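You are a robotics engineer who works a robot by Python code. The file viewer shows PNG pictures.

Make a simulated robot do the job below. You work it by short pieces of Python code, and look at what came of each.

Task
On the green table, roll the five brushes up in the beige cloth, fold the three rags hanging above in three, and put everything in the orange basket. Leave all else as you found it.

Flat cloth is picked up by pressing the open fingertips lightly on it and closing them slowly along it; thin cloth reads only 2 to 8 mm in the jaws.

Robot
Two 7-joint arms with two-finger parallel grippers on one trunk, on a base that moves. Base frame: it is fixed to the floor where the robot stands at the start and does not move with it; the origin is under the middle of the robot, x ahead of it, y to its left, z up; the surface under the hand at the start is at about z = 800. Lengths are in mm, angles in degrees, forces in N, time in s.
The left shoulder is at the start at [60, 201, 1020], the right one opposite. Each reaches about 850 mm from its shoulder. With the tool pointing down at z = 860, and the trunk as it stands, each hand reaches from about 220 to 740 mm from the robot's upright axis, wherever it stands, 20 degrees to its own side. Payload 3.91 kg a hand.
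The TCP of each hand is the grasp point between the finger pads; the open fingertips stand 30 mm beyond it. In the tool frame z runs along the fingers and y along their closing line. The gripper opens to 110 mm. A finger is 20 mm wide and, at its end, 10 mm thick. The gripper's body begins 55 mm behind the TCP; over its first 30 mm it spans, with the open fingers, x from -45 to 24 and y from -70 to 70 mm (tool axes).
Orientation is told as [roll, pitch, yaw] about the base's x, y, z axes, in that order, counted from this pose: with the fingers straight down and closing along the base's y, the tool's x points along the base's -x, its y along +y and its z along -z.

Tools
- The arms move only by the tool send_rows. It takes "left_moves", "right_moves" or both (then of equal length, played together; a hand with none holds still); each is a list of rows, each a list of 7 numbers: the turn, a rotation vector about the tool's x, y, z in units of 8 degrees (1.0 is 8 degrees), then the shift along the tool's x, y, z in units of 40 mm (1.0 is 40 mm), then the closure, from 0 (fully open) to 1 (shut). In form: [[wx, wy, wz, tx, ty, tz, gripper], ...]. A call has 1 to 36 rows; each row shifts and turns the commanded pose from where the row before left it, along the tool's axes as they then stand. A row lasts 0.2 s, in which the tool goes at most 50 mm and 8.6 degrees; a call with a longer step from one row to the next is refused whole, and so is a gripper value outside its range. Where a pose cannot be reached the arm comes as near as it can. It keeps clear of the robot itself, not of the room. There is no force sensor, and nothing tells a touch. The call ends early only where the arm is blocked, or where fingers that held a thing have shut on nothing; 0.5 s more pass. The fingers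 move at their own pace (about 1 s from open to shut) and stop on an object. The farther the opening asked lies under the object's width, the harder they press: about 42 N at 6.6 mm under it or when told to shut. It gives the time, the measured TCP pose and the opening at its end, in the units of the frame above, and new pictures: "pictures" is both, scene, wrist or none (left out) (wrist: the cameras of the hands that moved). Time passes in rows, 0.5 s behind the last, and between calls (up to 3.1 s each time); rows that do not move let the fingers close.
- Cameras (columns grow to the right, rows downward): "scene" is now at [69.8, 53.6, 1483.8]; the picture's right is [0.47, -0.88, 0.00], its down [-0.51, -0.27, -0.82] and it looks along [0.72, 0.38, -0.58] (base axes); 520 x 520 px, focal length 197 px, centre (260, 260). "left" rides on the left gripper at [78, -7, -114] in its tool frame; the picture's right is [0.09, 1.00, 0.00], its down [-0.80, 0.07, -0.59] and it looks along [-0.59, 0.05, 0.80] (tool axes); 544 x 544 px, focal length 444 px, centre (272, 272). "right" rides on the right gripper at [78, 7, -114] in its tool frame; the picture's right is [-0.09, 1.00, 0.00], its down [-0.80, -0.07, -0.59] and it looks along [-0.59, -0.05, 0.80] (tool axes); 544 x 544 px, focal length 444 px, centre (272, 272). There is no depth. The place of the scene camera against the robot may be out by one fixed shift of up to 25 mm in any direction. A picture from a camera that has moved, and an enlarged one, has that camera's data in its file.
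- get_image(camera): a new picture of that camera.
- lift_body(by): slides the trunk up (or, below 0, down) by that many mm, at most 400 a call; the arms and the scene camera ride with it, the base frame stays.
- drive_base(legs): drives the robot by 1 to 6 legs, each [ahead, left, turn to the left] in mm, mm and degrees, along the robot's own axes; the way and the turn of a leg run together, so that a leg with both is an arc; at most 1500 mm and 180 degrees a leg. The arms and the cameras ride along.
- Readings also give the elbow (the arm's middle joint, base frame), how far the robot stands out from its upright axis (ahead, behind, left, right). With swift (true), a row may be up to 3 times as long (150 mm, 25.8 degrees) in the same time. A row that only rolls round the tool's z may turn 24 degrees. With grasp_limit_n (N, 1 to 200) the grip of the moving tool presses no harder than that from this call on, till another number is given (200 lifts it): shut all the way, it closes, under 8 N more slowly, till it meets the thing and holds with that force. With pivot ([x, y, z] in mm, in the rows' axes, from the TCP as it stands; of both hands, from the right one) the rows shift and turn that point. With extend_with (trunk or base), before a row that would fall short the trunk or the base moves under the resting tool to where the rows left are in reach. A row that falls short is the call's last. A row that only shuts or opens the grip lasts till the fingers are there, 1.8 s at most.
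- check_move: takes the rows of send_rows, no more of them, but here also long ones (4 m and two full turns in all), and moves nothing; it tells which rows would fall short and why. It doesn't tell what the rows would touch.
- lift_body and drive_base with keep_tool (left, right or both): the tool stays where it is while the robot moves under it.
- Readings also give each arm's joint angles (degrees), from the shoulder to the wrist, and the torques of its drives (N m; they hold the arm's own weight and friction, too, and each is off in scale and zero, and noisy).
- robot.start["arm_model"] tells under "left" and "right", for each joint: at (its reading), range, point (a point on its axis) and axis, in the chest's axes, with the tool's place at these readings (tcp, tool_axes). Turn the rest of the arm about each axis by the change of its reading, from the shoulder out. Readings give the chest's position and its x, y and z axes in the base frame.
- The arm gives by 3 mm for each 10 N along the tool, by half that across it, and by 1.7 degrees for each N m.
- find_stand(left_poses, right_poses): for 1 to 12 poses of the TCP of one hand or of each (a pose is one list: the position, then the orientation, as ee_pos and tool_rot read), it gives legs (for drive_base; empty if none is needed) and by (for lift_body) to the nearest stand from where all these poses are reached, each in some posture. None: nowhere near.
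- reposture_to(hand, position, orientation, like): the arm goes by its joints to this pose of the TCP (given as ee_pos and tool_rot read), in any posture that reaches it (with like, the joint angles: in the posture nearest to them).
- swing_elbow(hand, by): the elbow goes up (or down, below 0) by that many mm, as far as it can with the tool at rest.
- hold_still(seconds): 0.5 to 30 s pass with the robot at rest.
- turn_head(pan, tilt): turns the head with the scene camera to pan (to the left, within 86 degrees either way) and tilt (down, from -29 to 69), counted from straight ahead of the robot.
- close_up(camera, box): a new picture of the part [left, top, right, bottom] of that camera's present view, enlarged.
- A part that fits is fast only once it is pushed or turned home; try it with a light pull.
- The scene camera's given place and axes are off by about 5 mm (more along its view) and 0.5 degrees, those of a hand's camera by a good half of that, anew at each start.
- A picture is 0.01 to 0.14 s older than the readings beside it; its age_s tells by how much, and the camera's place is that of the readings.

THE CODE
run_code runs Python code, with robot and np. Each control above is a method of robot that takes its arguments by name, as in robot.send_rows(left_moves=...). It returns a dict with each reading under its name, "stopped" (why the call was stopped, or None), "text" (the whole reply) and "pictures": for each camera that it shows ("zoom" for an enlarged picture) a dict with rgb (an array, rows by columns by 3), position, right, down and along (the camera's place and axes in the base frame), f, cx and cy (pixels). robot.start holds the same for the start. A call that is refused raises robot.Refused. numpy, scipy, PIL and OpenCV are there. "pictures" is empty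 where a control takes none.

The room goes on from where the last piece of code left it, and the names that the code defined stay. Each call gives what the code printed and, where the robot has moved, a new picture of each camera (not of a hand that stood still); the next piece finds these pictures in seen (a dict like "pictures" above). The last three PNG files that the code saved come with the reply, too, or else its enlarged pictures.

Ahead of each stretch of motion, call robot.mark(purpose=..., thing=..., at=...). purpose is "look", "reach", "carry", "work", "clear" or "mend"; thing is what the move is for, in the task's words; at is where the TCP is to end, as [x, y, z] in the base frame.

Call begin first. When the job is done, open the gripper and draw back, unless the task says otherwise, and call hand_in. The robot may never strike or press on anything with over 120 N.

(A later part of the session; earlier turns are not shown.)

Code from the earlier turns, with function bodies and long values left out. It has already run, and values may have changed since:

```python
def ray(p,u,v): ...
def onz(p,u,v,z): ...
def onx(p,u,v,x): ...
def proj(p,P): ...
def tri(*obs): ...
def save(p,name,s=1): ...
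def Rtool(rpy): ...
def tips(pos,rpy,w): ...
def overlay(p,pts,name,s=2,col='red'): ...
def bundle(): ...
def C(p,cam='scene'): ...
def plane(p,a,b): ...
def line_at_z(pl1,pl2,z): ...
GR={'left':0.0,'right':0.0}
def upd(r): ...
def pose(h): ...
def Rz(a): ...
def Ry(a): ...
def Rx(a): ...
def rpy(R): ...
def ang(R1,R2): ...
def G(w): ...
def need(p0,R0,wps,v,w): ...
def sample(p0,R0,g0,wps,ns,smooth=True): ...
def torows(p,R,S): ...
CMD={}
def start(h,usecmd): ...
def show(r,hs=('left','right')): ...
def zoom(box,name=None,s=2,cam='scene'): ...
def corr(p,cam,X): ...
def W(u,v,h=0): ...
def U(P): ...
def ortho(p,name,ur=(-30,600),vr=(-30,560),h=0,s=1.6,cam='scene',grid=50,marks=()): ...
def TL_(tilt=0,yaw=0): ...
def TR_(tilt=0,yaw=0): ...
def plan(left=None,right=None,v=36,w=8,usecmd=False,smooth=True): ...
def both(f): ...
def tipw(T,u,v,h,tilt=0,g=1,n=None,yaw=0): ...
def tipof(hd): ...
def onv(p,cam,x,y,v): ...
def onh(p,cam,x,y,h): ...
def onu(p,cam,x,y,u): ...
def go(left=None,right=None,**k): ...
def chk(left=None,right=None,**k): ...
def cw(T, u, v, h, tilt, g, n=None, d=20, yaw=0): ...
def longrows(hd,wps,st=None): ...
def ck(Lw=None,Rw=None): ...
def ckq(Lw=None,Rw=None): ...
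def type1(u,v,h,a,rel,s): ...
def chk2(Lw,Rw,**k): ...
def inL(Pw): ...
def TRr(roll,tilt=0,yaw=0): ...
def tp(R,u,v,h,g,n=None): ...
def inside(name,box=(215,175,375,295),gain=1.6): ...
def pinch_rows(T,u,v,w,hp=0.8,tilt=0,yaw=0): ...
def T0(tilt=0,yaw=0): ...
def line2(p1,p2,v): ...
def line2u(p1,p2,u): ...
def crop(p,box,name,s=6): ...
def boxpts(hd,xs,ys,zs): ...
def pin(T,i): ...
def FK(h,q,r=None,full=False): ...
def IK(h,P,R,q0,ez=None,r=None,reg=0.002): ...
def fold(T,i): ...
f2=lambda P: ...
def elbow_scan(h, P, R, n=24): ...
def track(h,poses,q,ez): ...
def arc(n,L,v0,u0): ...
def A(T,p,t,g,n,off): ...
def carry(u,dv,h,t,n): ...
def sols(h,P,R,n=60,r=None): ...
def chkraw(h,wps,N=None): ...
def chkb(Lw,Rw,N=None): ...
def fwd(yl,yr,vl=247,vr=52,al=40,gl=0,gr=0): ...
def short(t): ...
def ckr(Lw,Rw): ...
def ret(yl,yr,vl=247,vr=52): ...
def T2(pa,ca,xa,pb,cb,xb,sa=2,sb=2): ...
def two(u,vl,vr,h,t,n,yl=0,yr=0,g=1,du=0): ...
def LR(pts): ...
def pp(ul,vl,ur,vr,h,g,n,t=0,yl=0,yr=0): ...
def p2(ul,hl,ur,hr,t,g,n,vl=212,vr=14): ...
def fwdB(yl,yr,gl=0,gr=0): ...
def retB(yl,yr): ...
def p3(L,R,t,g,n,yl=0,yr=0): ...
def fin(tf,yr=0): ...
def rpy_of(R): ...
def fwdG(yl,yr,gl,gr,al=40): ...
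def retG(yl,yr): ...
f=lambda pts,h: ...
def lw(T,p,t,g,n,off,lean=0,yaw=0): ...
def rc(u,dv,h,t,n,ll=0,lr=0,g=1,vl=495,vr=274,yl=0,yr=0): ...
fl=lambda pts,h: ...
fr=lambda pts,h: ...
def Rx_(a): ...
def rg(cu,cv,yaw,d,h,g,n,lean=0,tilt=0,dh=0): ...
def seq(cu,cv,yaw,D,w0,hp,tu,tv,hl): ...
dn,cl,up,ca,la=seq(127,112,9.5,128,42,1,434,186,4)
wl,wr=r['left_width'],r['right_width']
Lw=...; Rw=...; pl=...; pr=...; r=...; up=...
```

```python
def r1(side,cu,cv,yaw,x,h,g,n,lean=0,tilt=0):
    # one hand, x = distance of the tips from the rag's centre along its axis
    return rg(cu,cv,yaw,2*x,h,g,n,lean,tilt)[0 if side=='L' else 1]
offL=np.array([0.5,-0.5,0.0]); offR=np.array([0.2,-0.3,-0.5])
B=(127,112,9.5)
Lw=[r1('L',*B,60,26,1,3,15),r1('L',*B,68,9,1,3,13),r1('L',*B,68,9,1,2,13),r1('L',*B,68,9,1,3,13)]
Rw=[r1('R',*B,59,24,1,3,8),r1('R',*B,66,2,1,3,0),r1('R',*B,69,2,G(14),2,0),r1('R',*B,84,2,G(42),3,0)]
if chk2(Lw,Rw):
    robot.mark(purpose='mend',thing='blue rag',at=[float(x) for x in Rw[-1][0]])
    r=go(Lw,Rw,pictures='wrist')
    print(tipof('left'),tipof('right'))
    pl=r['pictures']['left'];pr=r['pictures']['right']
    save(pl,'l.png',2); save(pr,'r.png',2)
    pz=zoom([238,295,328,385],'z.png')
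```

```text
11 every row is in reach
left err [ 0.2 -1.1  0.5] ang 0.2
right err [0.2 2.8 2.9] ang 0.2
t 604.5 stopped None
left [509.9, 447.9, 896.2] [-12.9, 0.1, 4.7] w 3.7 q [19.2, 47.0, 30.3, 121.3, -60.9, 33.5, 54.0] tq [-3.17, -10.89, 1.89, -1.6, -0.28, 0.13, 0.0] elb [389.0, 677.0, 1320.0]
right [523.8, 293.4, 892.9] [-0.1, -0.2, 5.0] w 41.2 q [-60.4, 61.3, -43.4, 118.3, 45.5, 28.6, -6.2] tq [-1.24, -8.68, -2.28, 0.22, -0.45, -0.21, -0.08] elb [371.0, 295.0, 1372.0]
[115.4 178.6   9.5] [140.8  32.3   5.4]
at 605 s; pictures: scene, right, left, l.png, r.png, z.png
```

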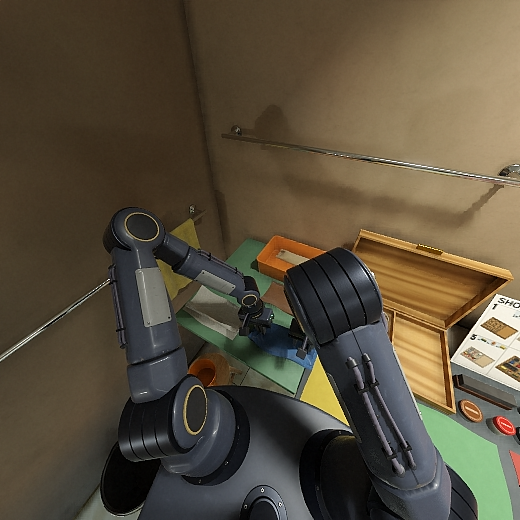

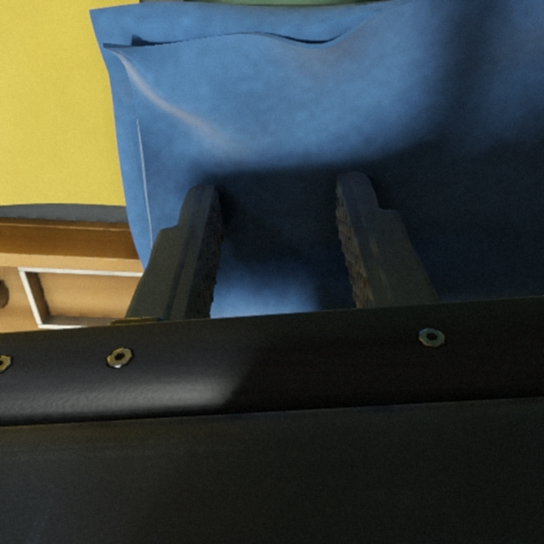

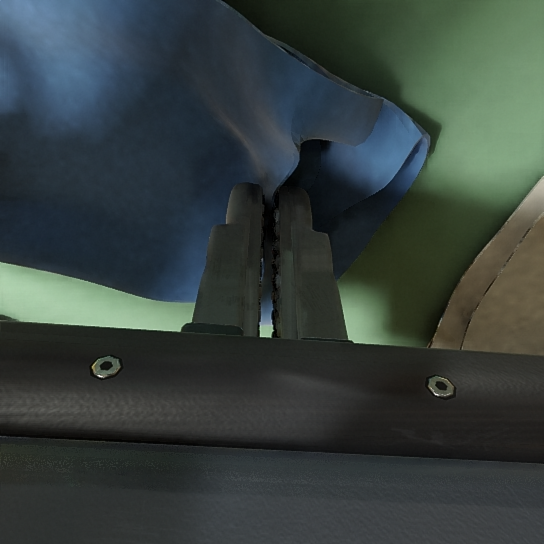

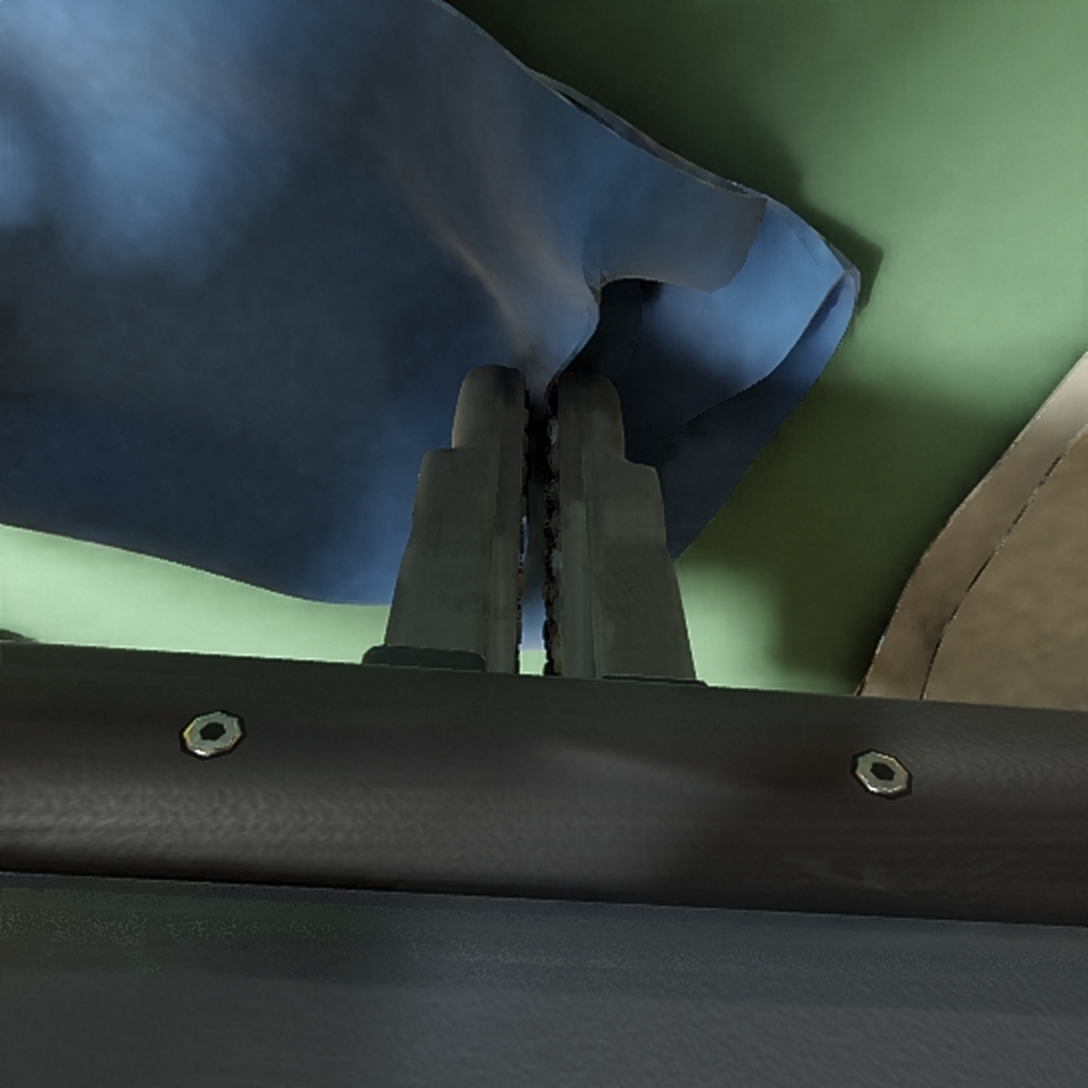

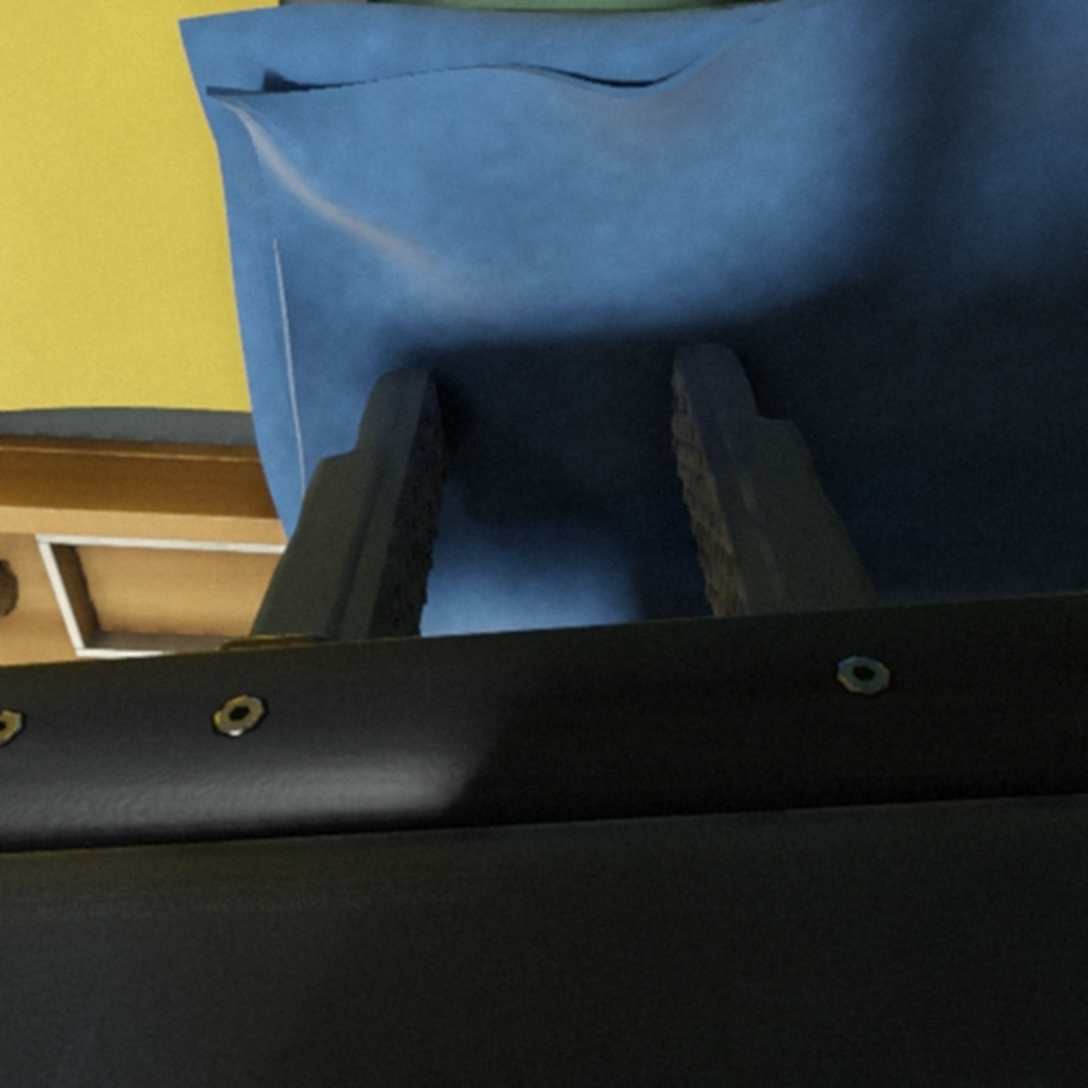

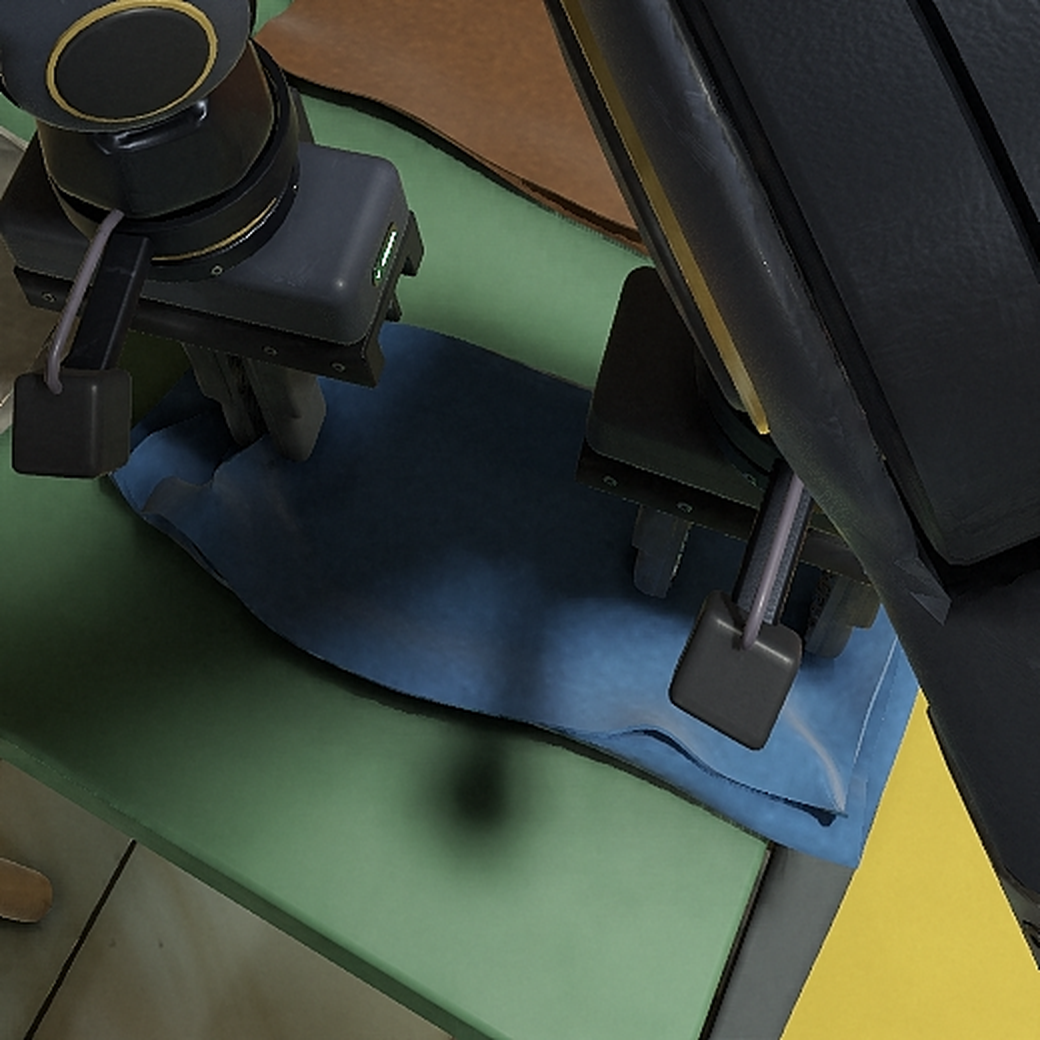

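```python
Lw=[r1('L',*B,68,9,1,1,13),r1('L',*B,82,10,1,3,13),r1('L',*B,82,10,1,2,13)]
Rw=[r1('R',*B,82,13,G(45),1),r1('R',*B,75,13,G(56),3),r1('R',*B,75,1,G(56),2)]
ws=[49,42,35,28,21,14,0]
Lw2=[r1('L',*B,82-(56-max(w,3))/2,10,1,1,13) for w in ws]
Rw2=[r1('R',*B,75,1,G(w),1) for w in ws]
if chk2(Lw+Lw2,Rw+Rw2):
    r=go(Lw,Rw); print(tipof('left'),tipof('right'))
    r=go(Lw2,Rw2,pictures='wrist',grasp_limit_n=25)
    print(tipof('left'),tipof('right'))
    pl=r['pictures']['left'];pr=r['pictures']['right']
    save(pl,'l.png',2); save(pr,'r.png',2)
    pz=zoom([238,295,328,385],'z.png')
```

```text
13 every row is in reach
left err [ 0.2 -0.2 -0. ] ang 0.3
right err [-0.   0.5  4. ] ang 0.4
t 606.1 stopped None
left [508.7, 462.7, 896.7] [-12.8, 0.1, 4.7] w 3.5 q [21.9, 46.0, 30.6, 121.3, -60.0, 33.8, 50.8] tq [-3.58, -10.94, 3.21, -1.71, 0.16, 0.11, -0.07] elb [379.0, 685.0, 1321.0]
right [522.8, 300.0, 893.0] [-0.4, -0.1, 5.0] w 55.9 q [-61.4, 62.0, -43.4, 117.3, 45.0, 29.5, -4.3] tq [-2.73, -9.81, -1.3, -2.2, 0.03, -0.12, 0.01] elb [367.0, 300.0, 1370.0]
[113.1 193.3   9.9] [139.2  38.6   5.5]
left err [-0.2  0.4 -0.1] ang 0.4
right err [ 0.9 -0.1  4. ] ang 0.3
t 608.3 stopped None
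left [510.6, 436.9, 896.6] [-12.7, 0.2, 4.7] w 3.2 q [16.6, 47.4, 29.4, 121.1, -60.9, 33.2, 56.0] tq [-3.97, -11.29, 3.33, -1.19, 0.07, -0.39, -0.01] elb [396.0, 668.0, 1321.0]
right [523.7, 299.4, 893.0] [-0.2, 0.2, 4.9] w 11.3 q [-60.9, 61.9, -43.3, 117.2, 44.8, 29.7, -4.4] tq [-2.85, -9.36, 0.49, -2.35, 0.51, -0.05, -0.07] elb [369.0, 299.0, 1370.0]
[117.  167.7   9.8] [140.   38.1   5.5]
at 608 s; pictures: scene, right, left, l.png, r.png, z.png
```

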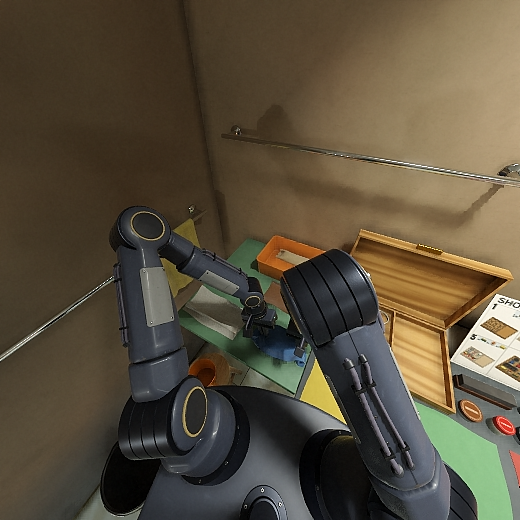

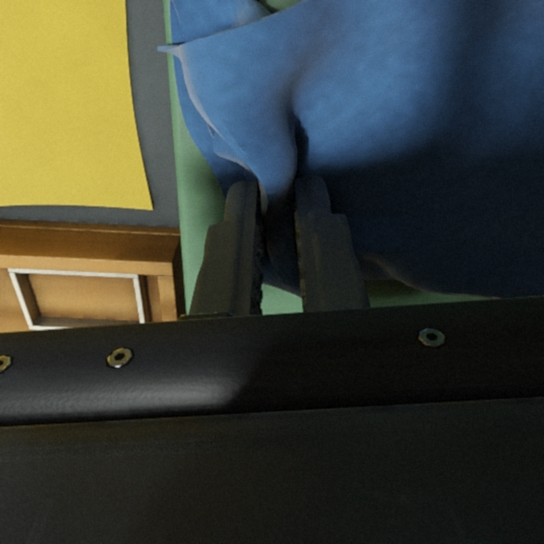

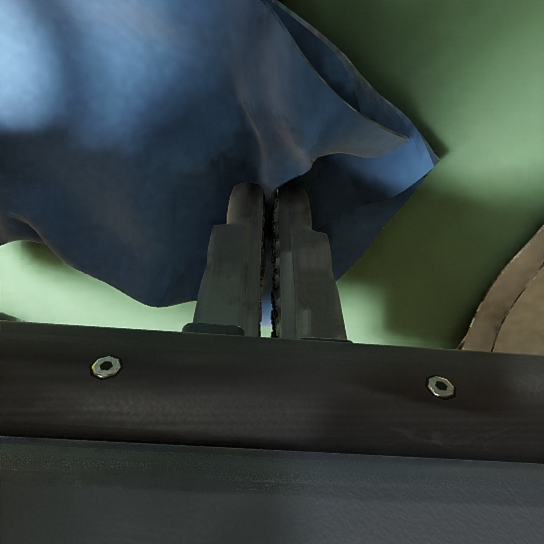

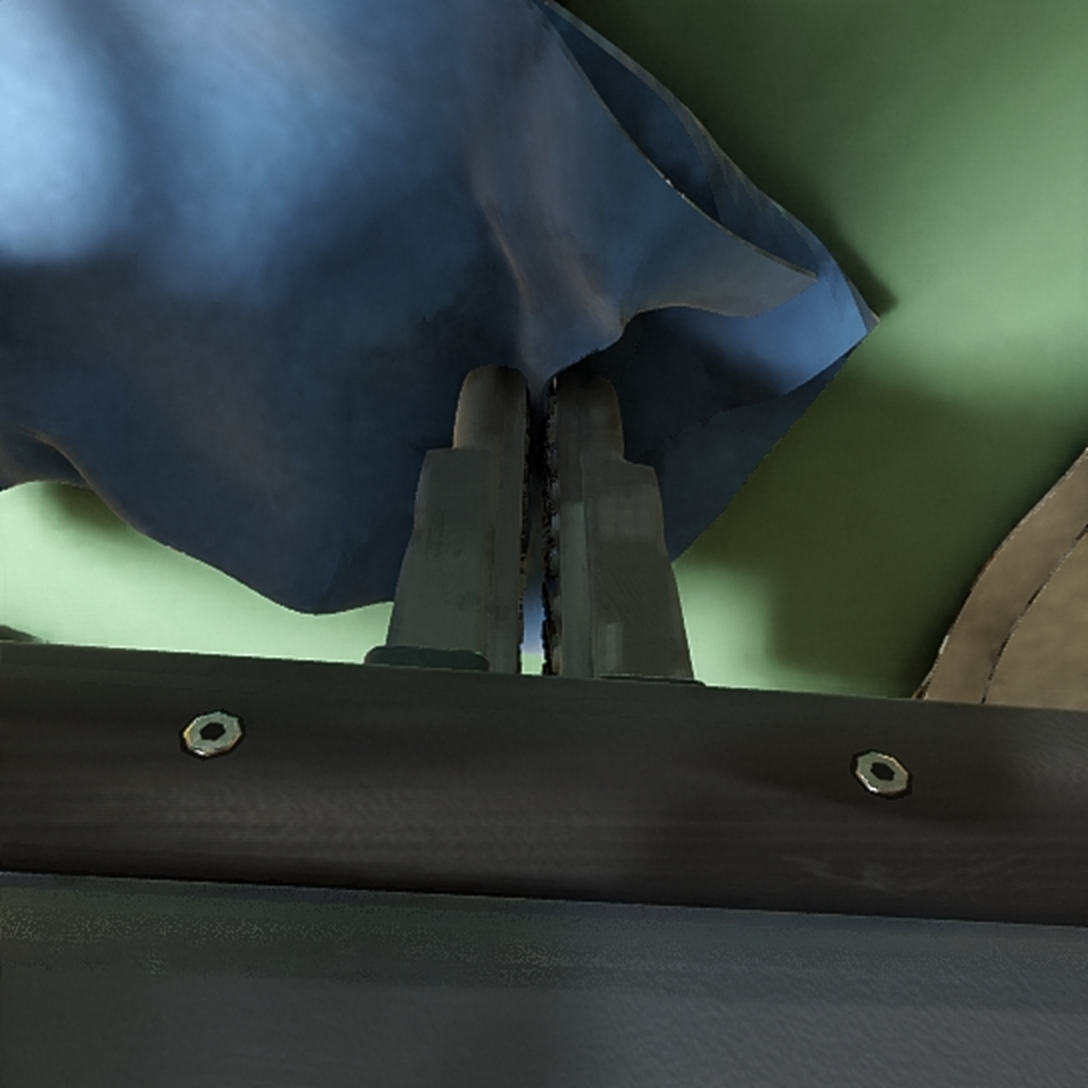

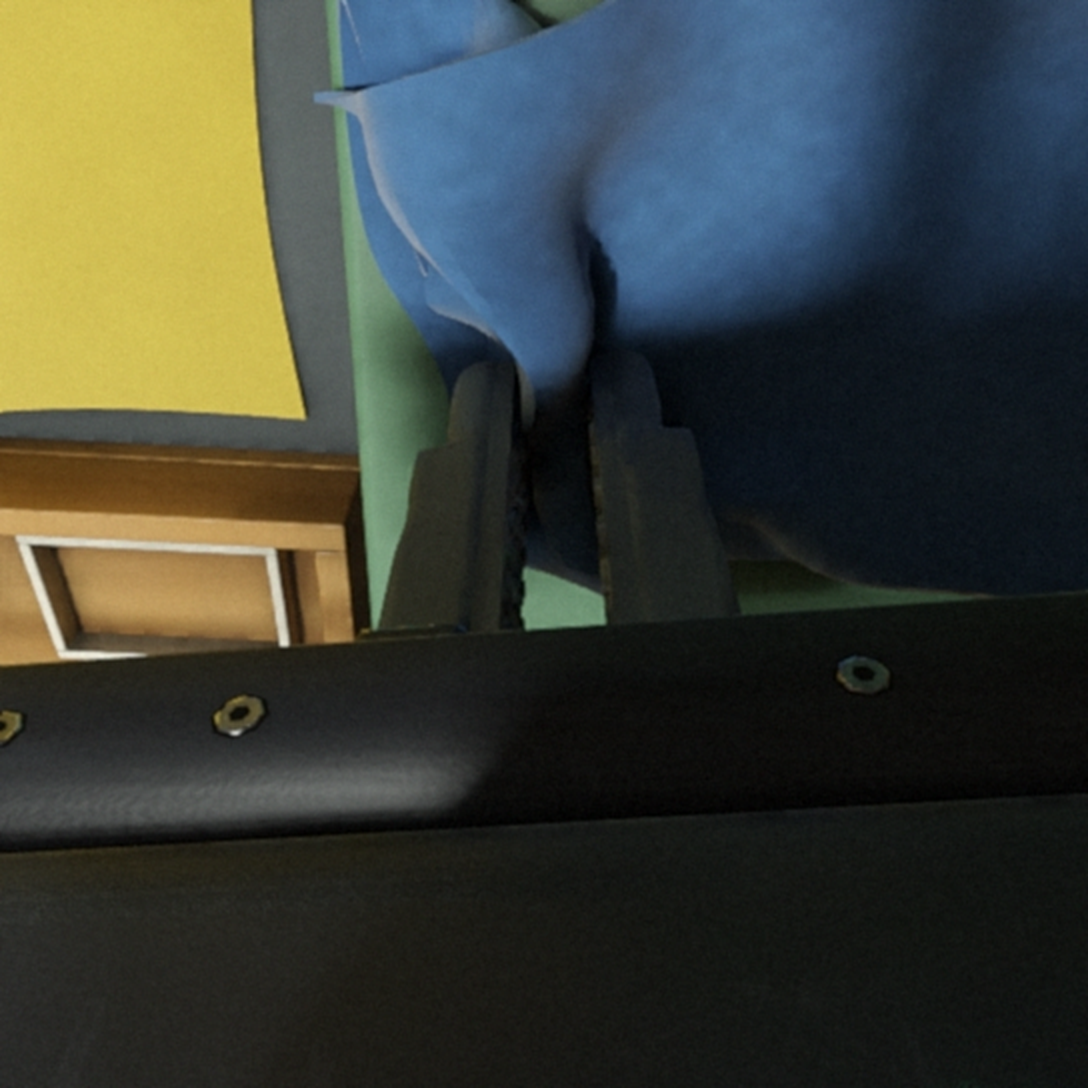

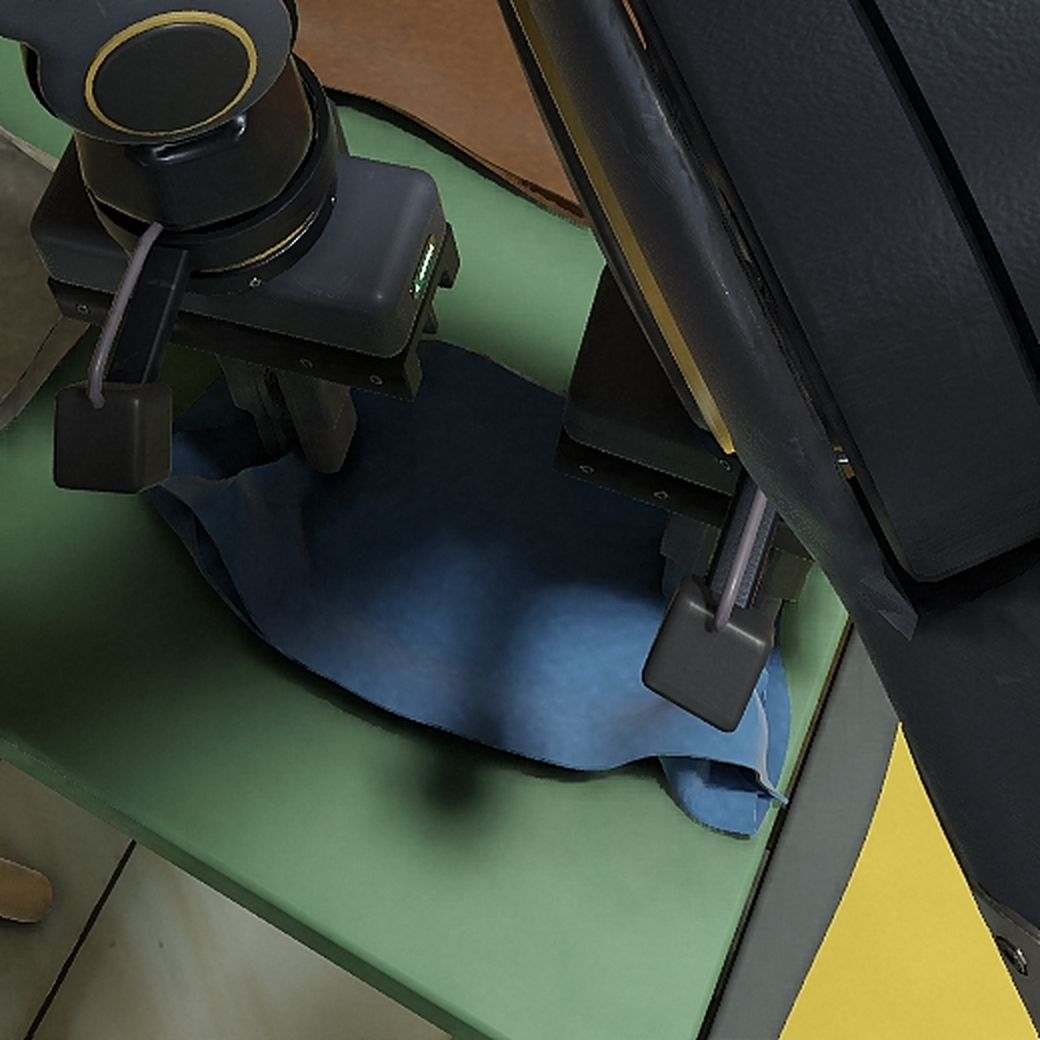

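```python
B2=(127+10*np.sin(np.radians(9.5)),112-10*np.cos(np.radians(9.5)),9.5)
Lw=[r1('L',*B2,65,10,1,1,13),r1('L',*B2,62,24,1,3,14),r1('L',*B2,50,58,1,4,17)]
Rw=[r1('R',*B2,65,2,1,1,0),r1('R',*B2,61,22,1,3,6),r1('R',*B2,50,58,1,4,15)]
if chk2(Lw,Rw):
    robot.mark(purpose='carry',thing='blue rag',at=[float(x) for x in la[1][0][0]])
    r=go(Lw,Rw,pictures='wrist')
    print(tipof('left'),tipof('right'))
    pl=r['pictures']['left'];pr=r['pictures']['right']
    save(pl,'l.png',2); save(pr,'r.png',2)
    pz=zoom([238,295,328,385],'z.png')
```

```text
8 every row is in reach
left err [-0.6 -0.4 -1.1] ang 0.2
right err [-0.2 -0.2 -0.1] ang 0.4
t 610.4 stopped None
left [511.3, 422.7, 943.1] [-16.8, -0.1, 4.8] w 3.2 q [20.5, 42.0, 38.1, 121.8, -50.7, 36.5, 49.8] tq [-3.39, -10.53, 4.11, -2.29, 0.16, -0.38, -0.05] elb [367.0, 678.0, 1339.0]
right [522.0, 306.6, 944.9] [14.7, -0.2, 4.9] w 3.9 q [-53.7, 45.5, -38.9, 122.8, 49.1, 28.3, -16.2] tq [-3.72, -9.84, -0.96, -3.75, 0.08, 0.2, 0.03] elb [384.0, 211.0, 1419.0]
[119.3 151.6  56.9] [136.7  52.8  58.4]
at 611 s; pictures: scene, right, left, l.png, r.png, z.png
```

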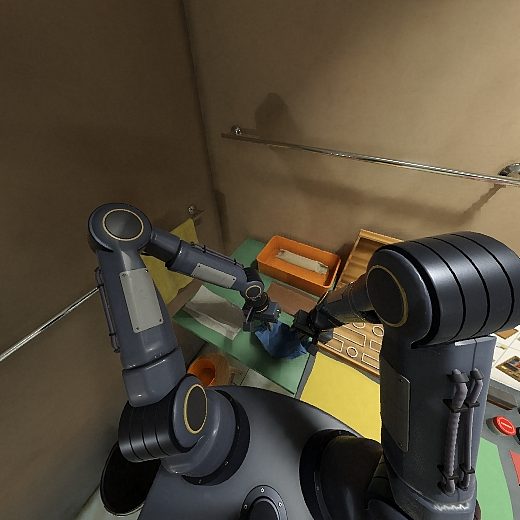

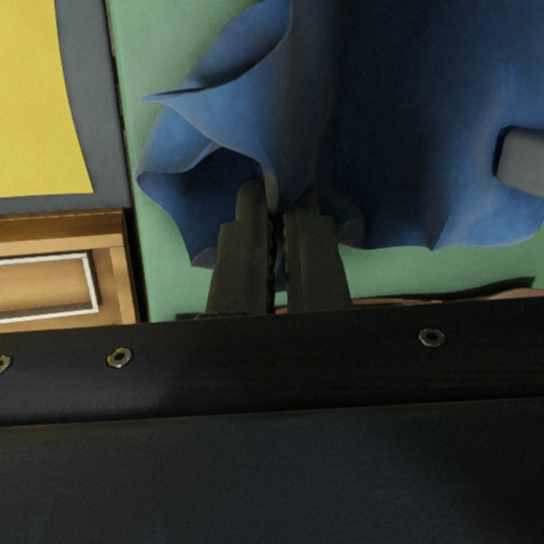

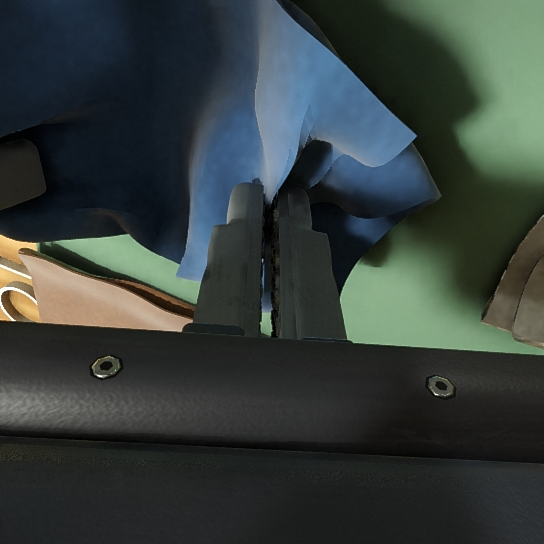

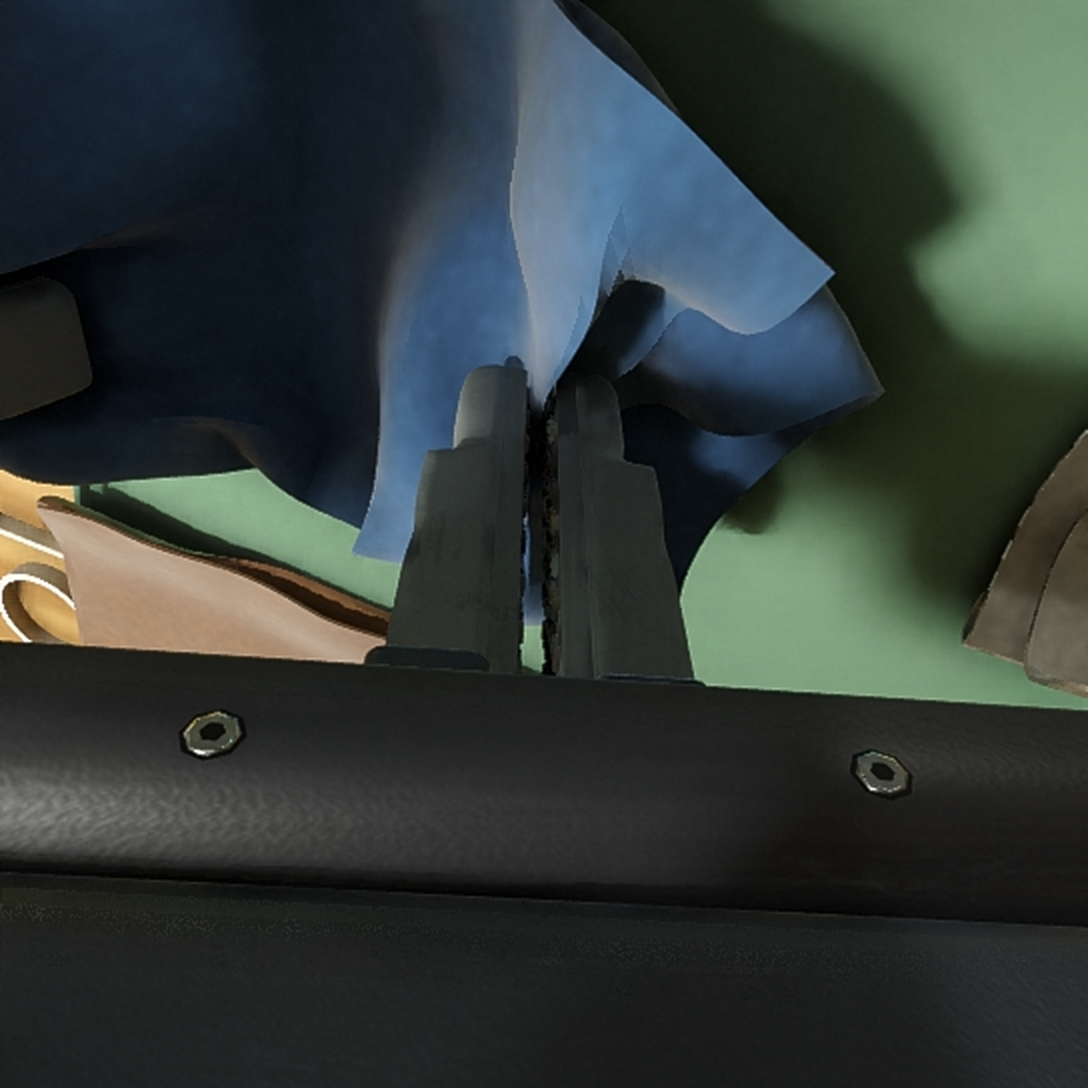

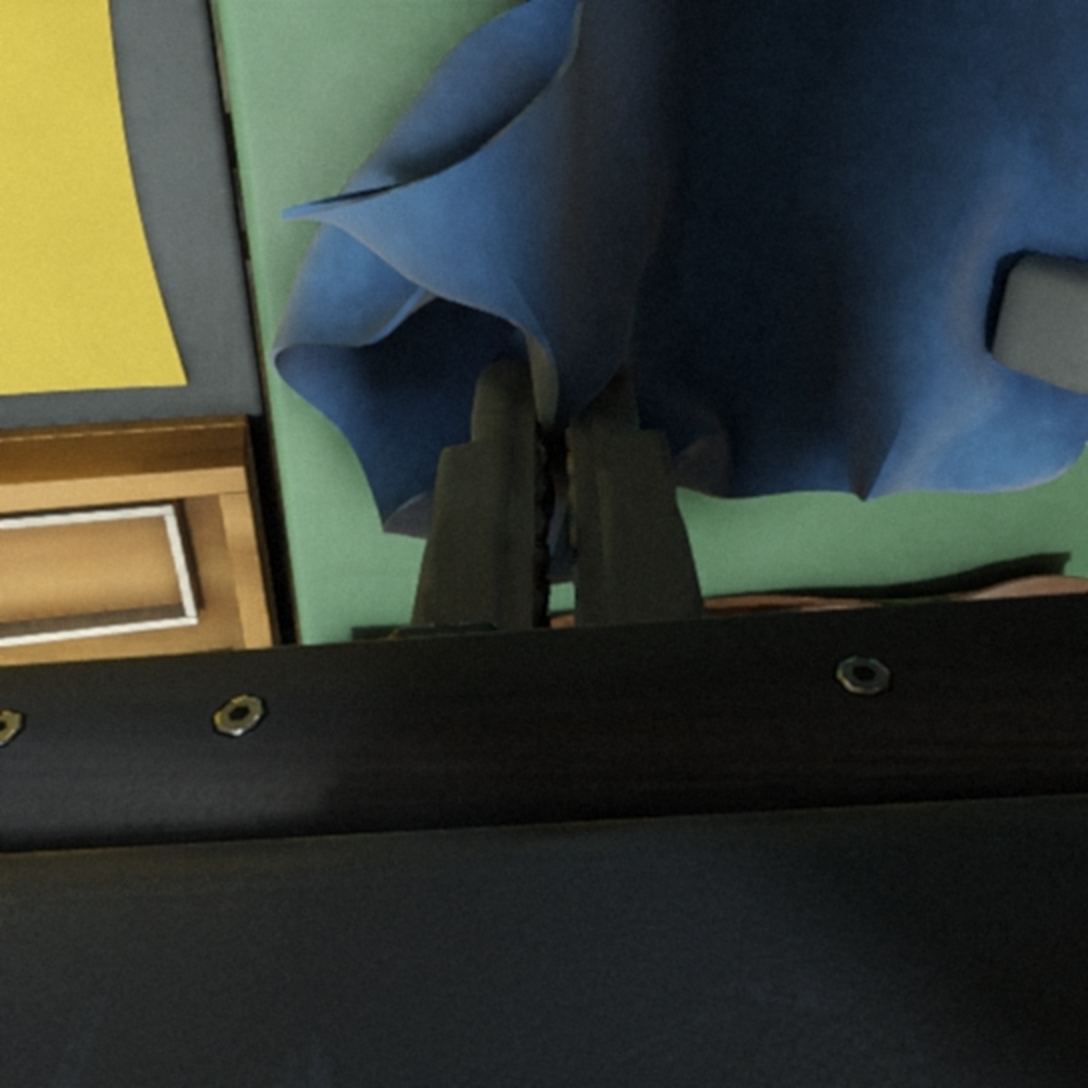

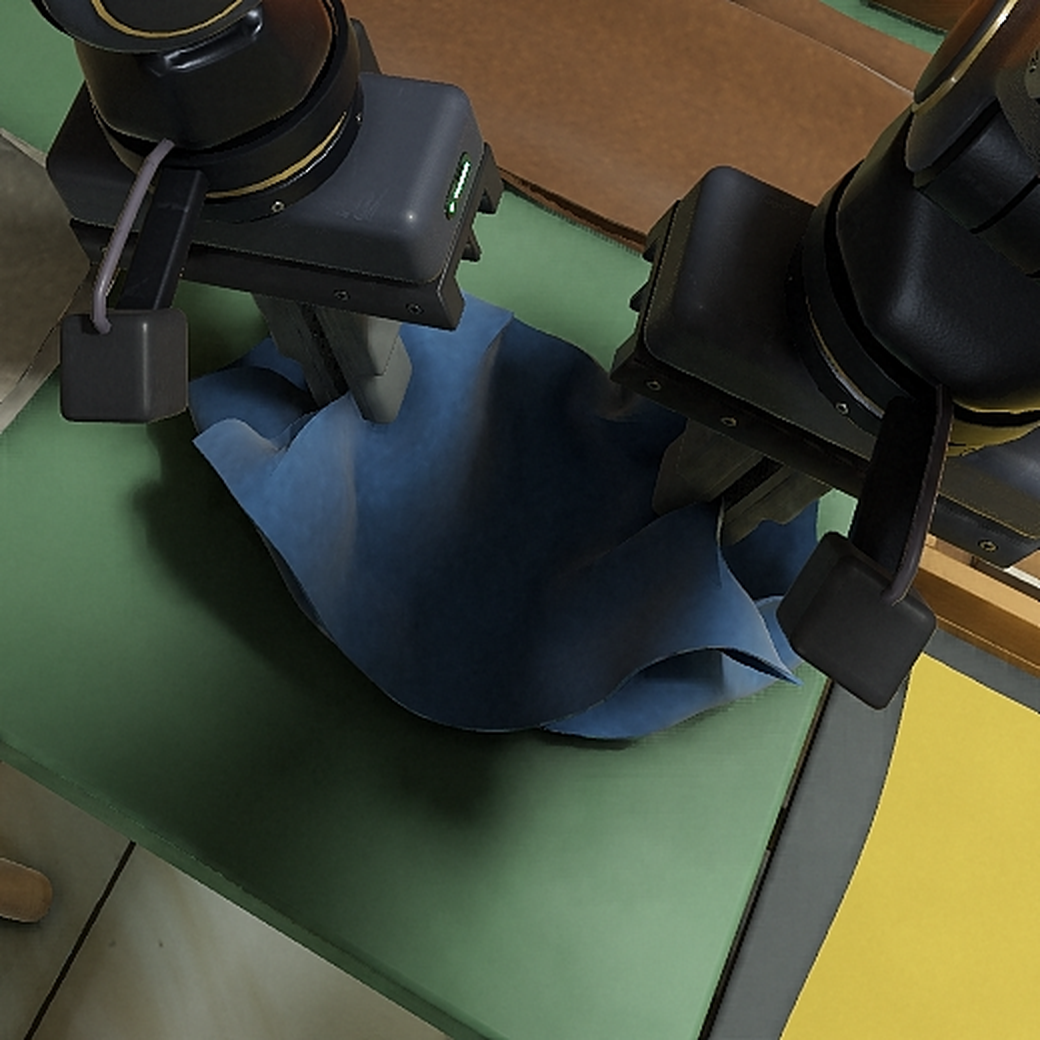

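```python
offL=np.array([1.0,-1.0,0.3]); offR=np.array([0.0,-0.3,-0.3])
ca=[rg(150,112,8,100,115,1,3,lean=16),rg(270,160,4,100,178,1,4,lean=16,tilt=-3),rg(415,188,0,100,176,1,5,lean=16,tilt=-8),rg(435,190,0,100,140,1,2,lean=16,tilt=-8),rg(435,190,0,100,75,1,3,lean=16,tilt=-8)]
Lw,Rw=LR(ca)
if chk2(Lw,Rw):
    r=go(Lw,Rw,pictures='wrist')
    print(tipof('left'),tipof('right'))
    pl=r['pictures']['left'];pr=r['pictures']['right']
    save(pl,'l.png',2); save(pr,'r.png',2)
    pz=zoom([245,215,345,315],'z.png')
```

```text
17 every row is in reach
left err [-0.2 -0.9 -0.2] ang 0.0
right err [ 0.  -0.3 -1. ] ang 0.4
t 614.5 stopped None
left [829.4, 485.6, 960.6] [-16.0, -8.0, -4.6] w 3.2 q [6.4, 76.8, 44.0, 35.6, -47.5, 74.7, 2.2] tq [-7.66, -19.56, 3.42, -3.35, 0.34, -0.07, -0.08] elb [498.0, 601.0, 1191.0]
right [821.2, 369.2, 960.4] [15.8, -8.2, -4.3] w 3.9 q [-32.2, 72.4, -45.7, 56.5, 42.0, 54.7, 6.3] tq [-6.27, -19.52, -1.97, -6.66, 0.32, -0.25, -0.01] elb [506.0, 259.0, 1285.0]
[433.9 240.1  74.5] [435.1 139.9  74.3]
at 615 s; pictures: scene, right, left, l.png, r.png, z.png
```

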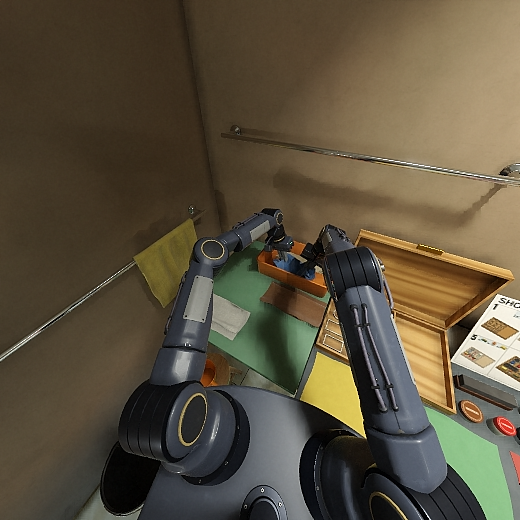

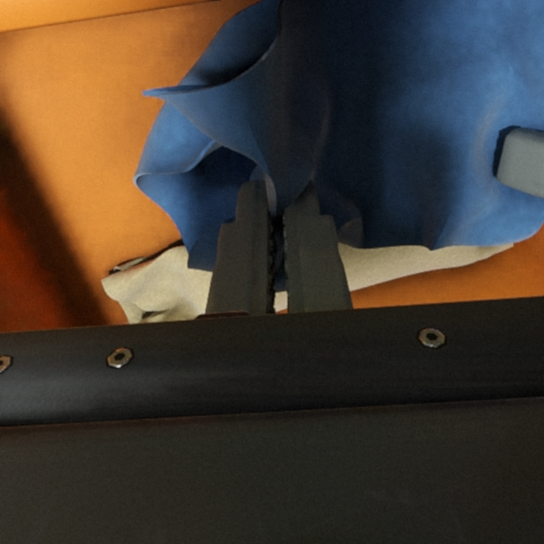

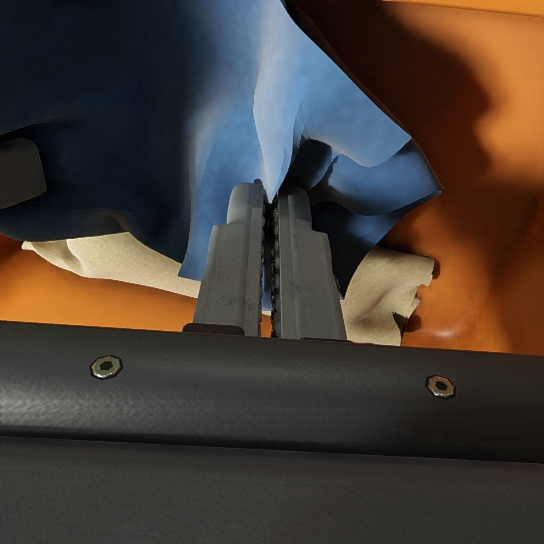

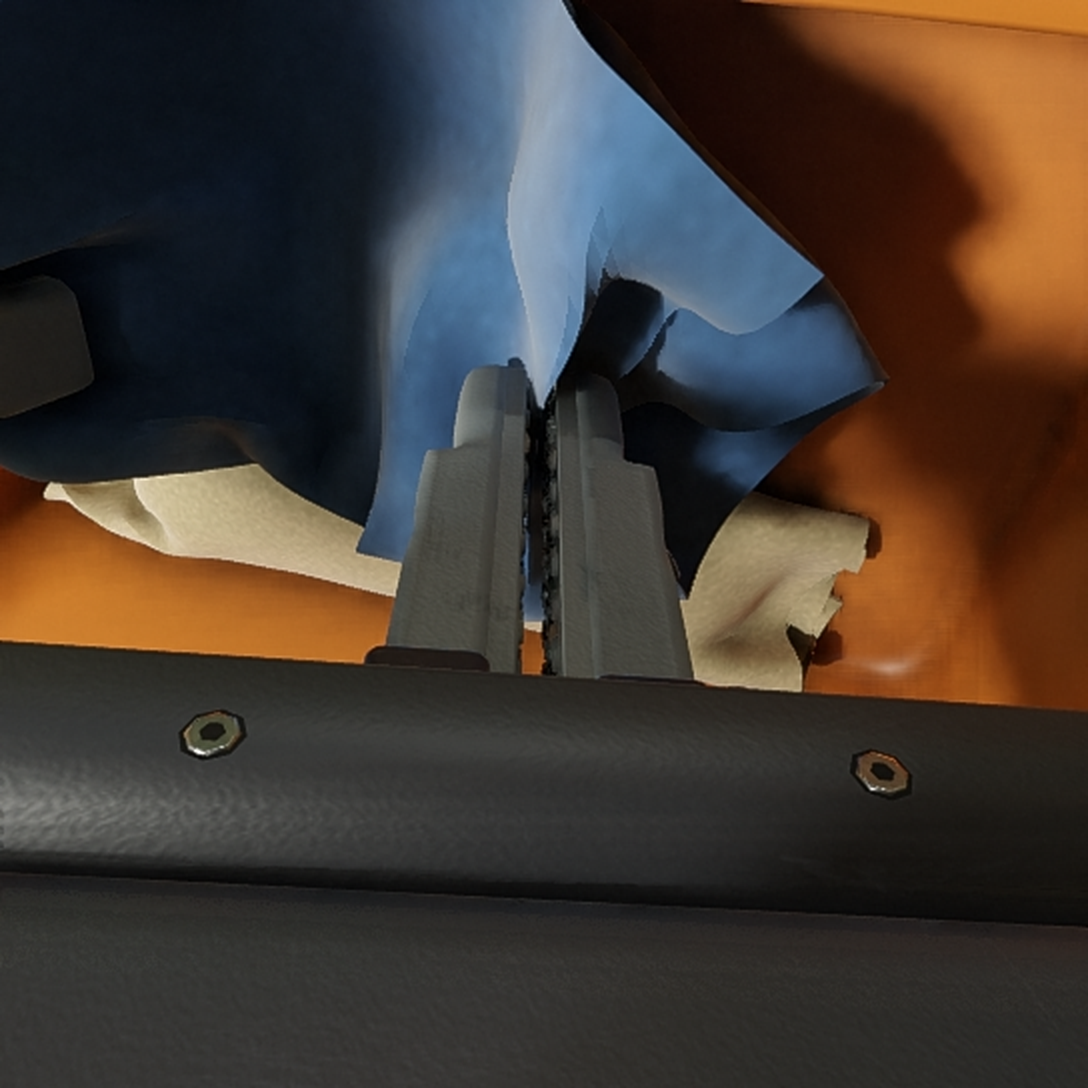

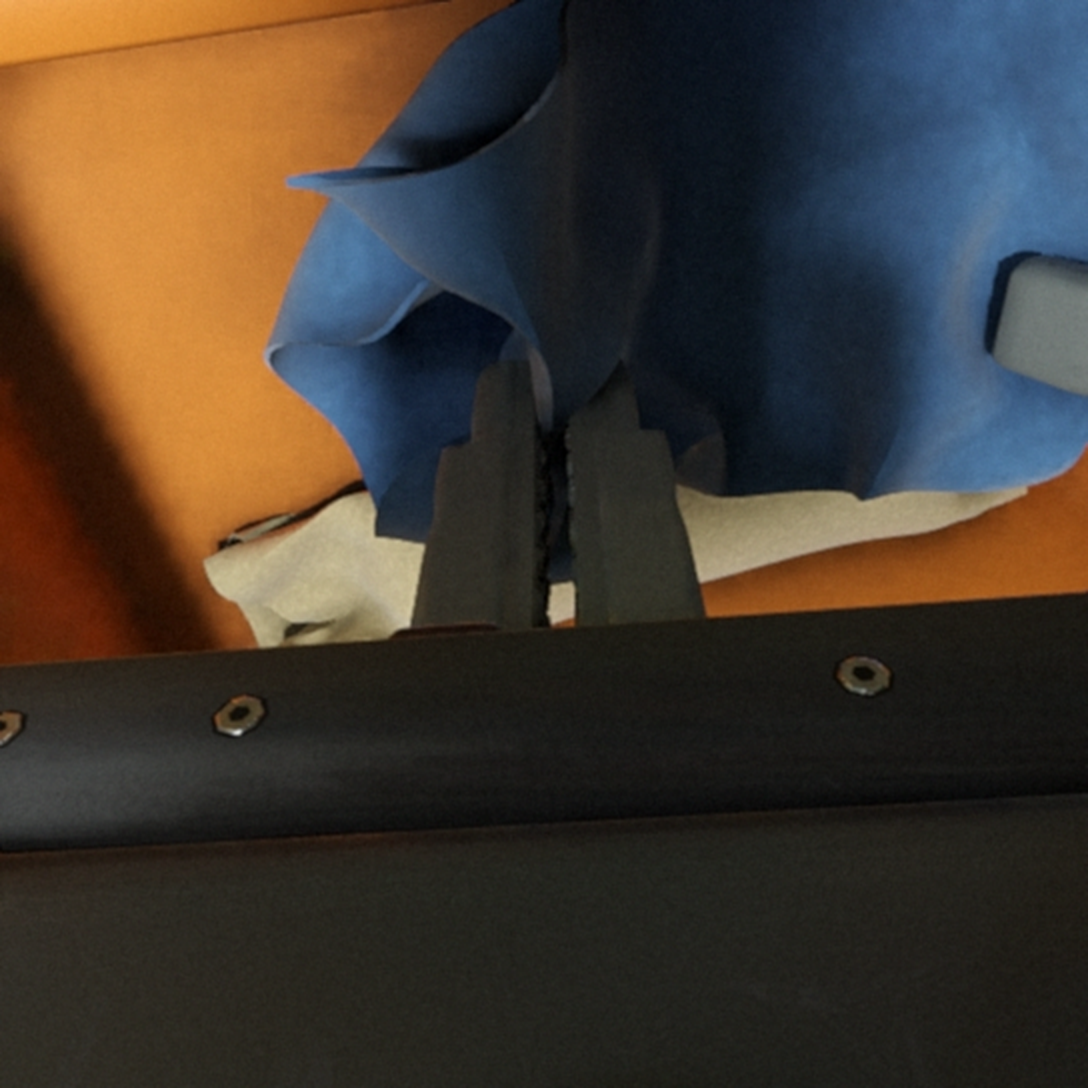

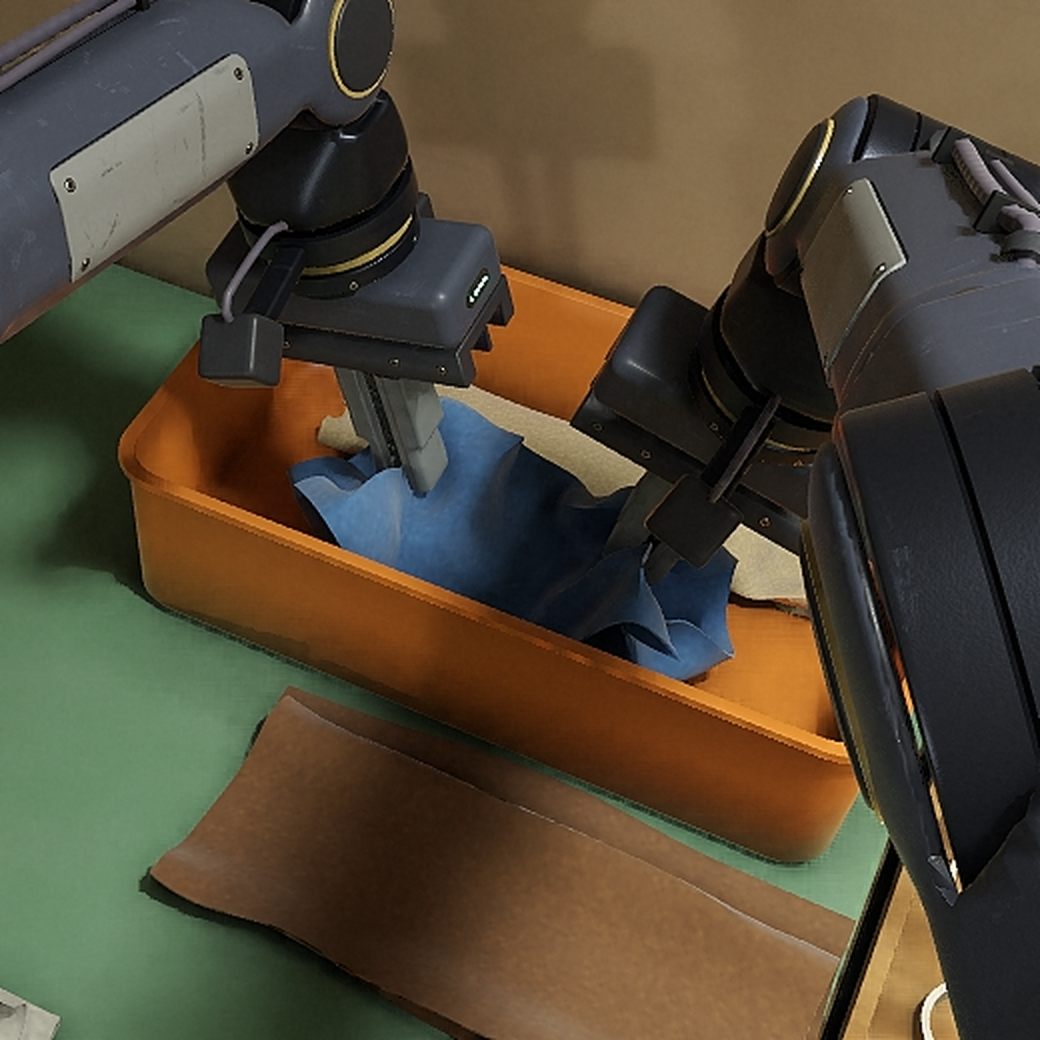

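```python
offL=np.array([0.3,-1.0,0.0]); offR=np.array([0.0,-0.3,-0.8])
la=[rg(434,190,0,104,50,1,2,lean=14,tilt=-8),rg(433,190,0,119,27,1,2,lean=8,tilt=-8),rg(433,190,0,132,6,1,3,lean=1,tilt=-8)]
Lw,Rw=LR(la)
if chk2(Lw,Rw):
    r=go(Lw,Rw,pictures='wrist')
    print(tipof('left'),tipof('right'))
    pl=r['pictures']['left'];pr=r['pictures']['right']
    save(pl,'l.png',2); save(pr,'r.png',2)
    pz=zoom([245,215,345,315],'z.png')
```

```text
7 every row is in reach
left err [ 0.6 -1.7  5.6] ang 0.6
right err [0.  1.3 4.3] ang 0.4
t 616.5 stopped None
left [829.4, 493.1, 898.8] [-0.7, -8.4, -4.9] w 3.2 q [2.8, 79.4, 33.3, 39.9, -56.3, 66.6, 10.9] tq [-4.36, -13.26, 0.94, -2.6, -0.29, 0.0, -0.08] elb [507.0, 578.0, 1183.0]
right [818.4, 362.8, 898.3] [1.1, -8.4, -4.7] w 3.9 q [-33.8, 84.6, -53.4, 48.2, 36.3, 58.5, 17.9] tq [-3.72, -14.85, -2.37, -2.94, -0.34, 0.29, 0.0] elb [506.0, 298.0, 1225.0]
[433.6 255.5  11.6] [433.1 125.7  11.1]
at 616 s; pictures: scene, right, left, l.png, r.png, z.png
```

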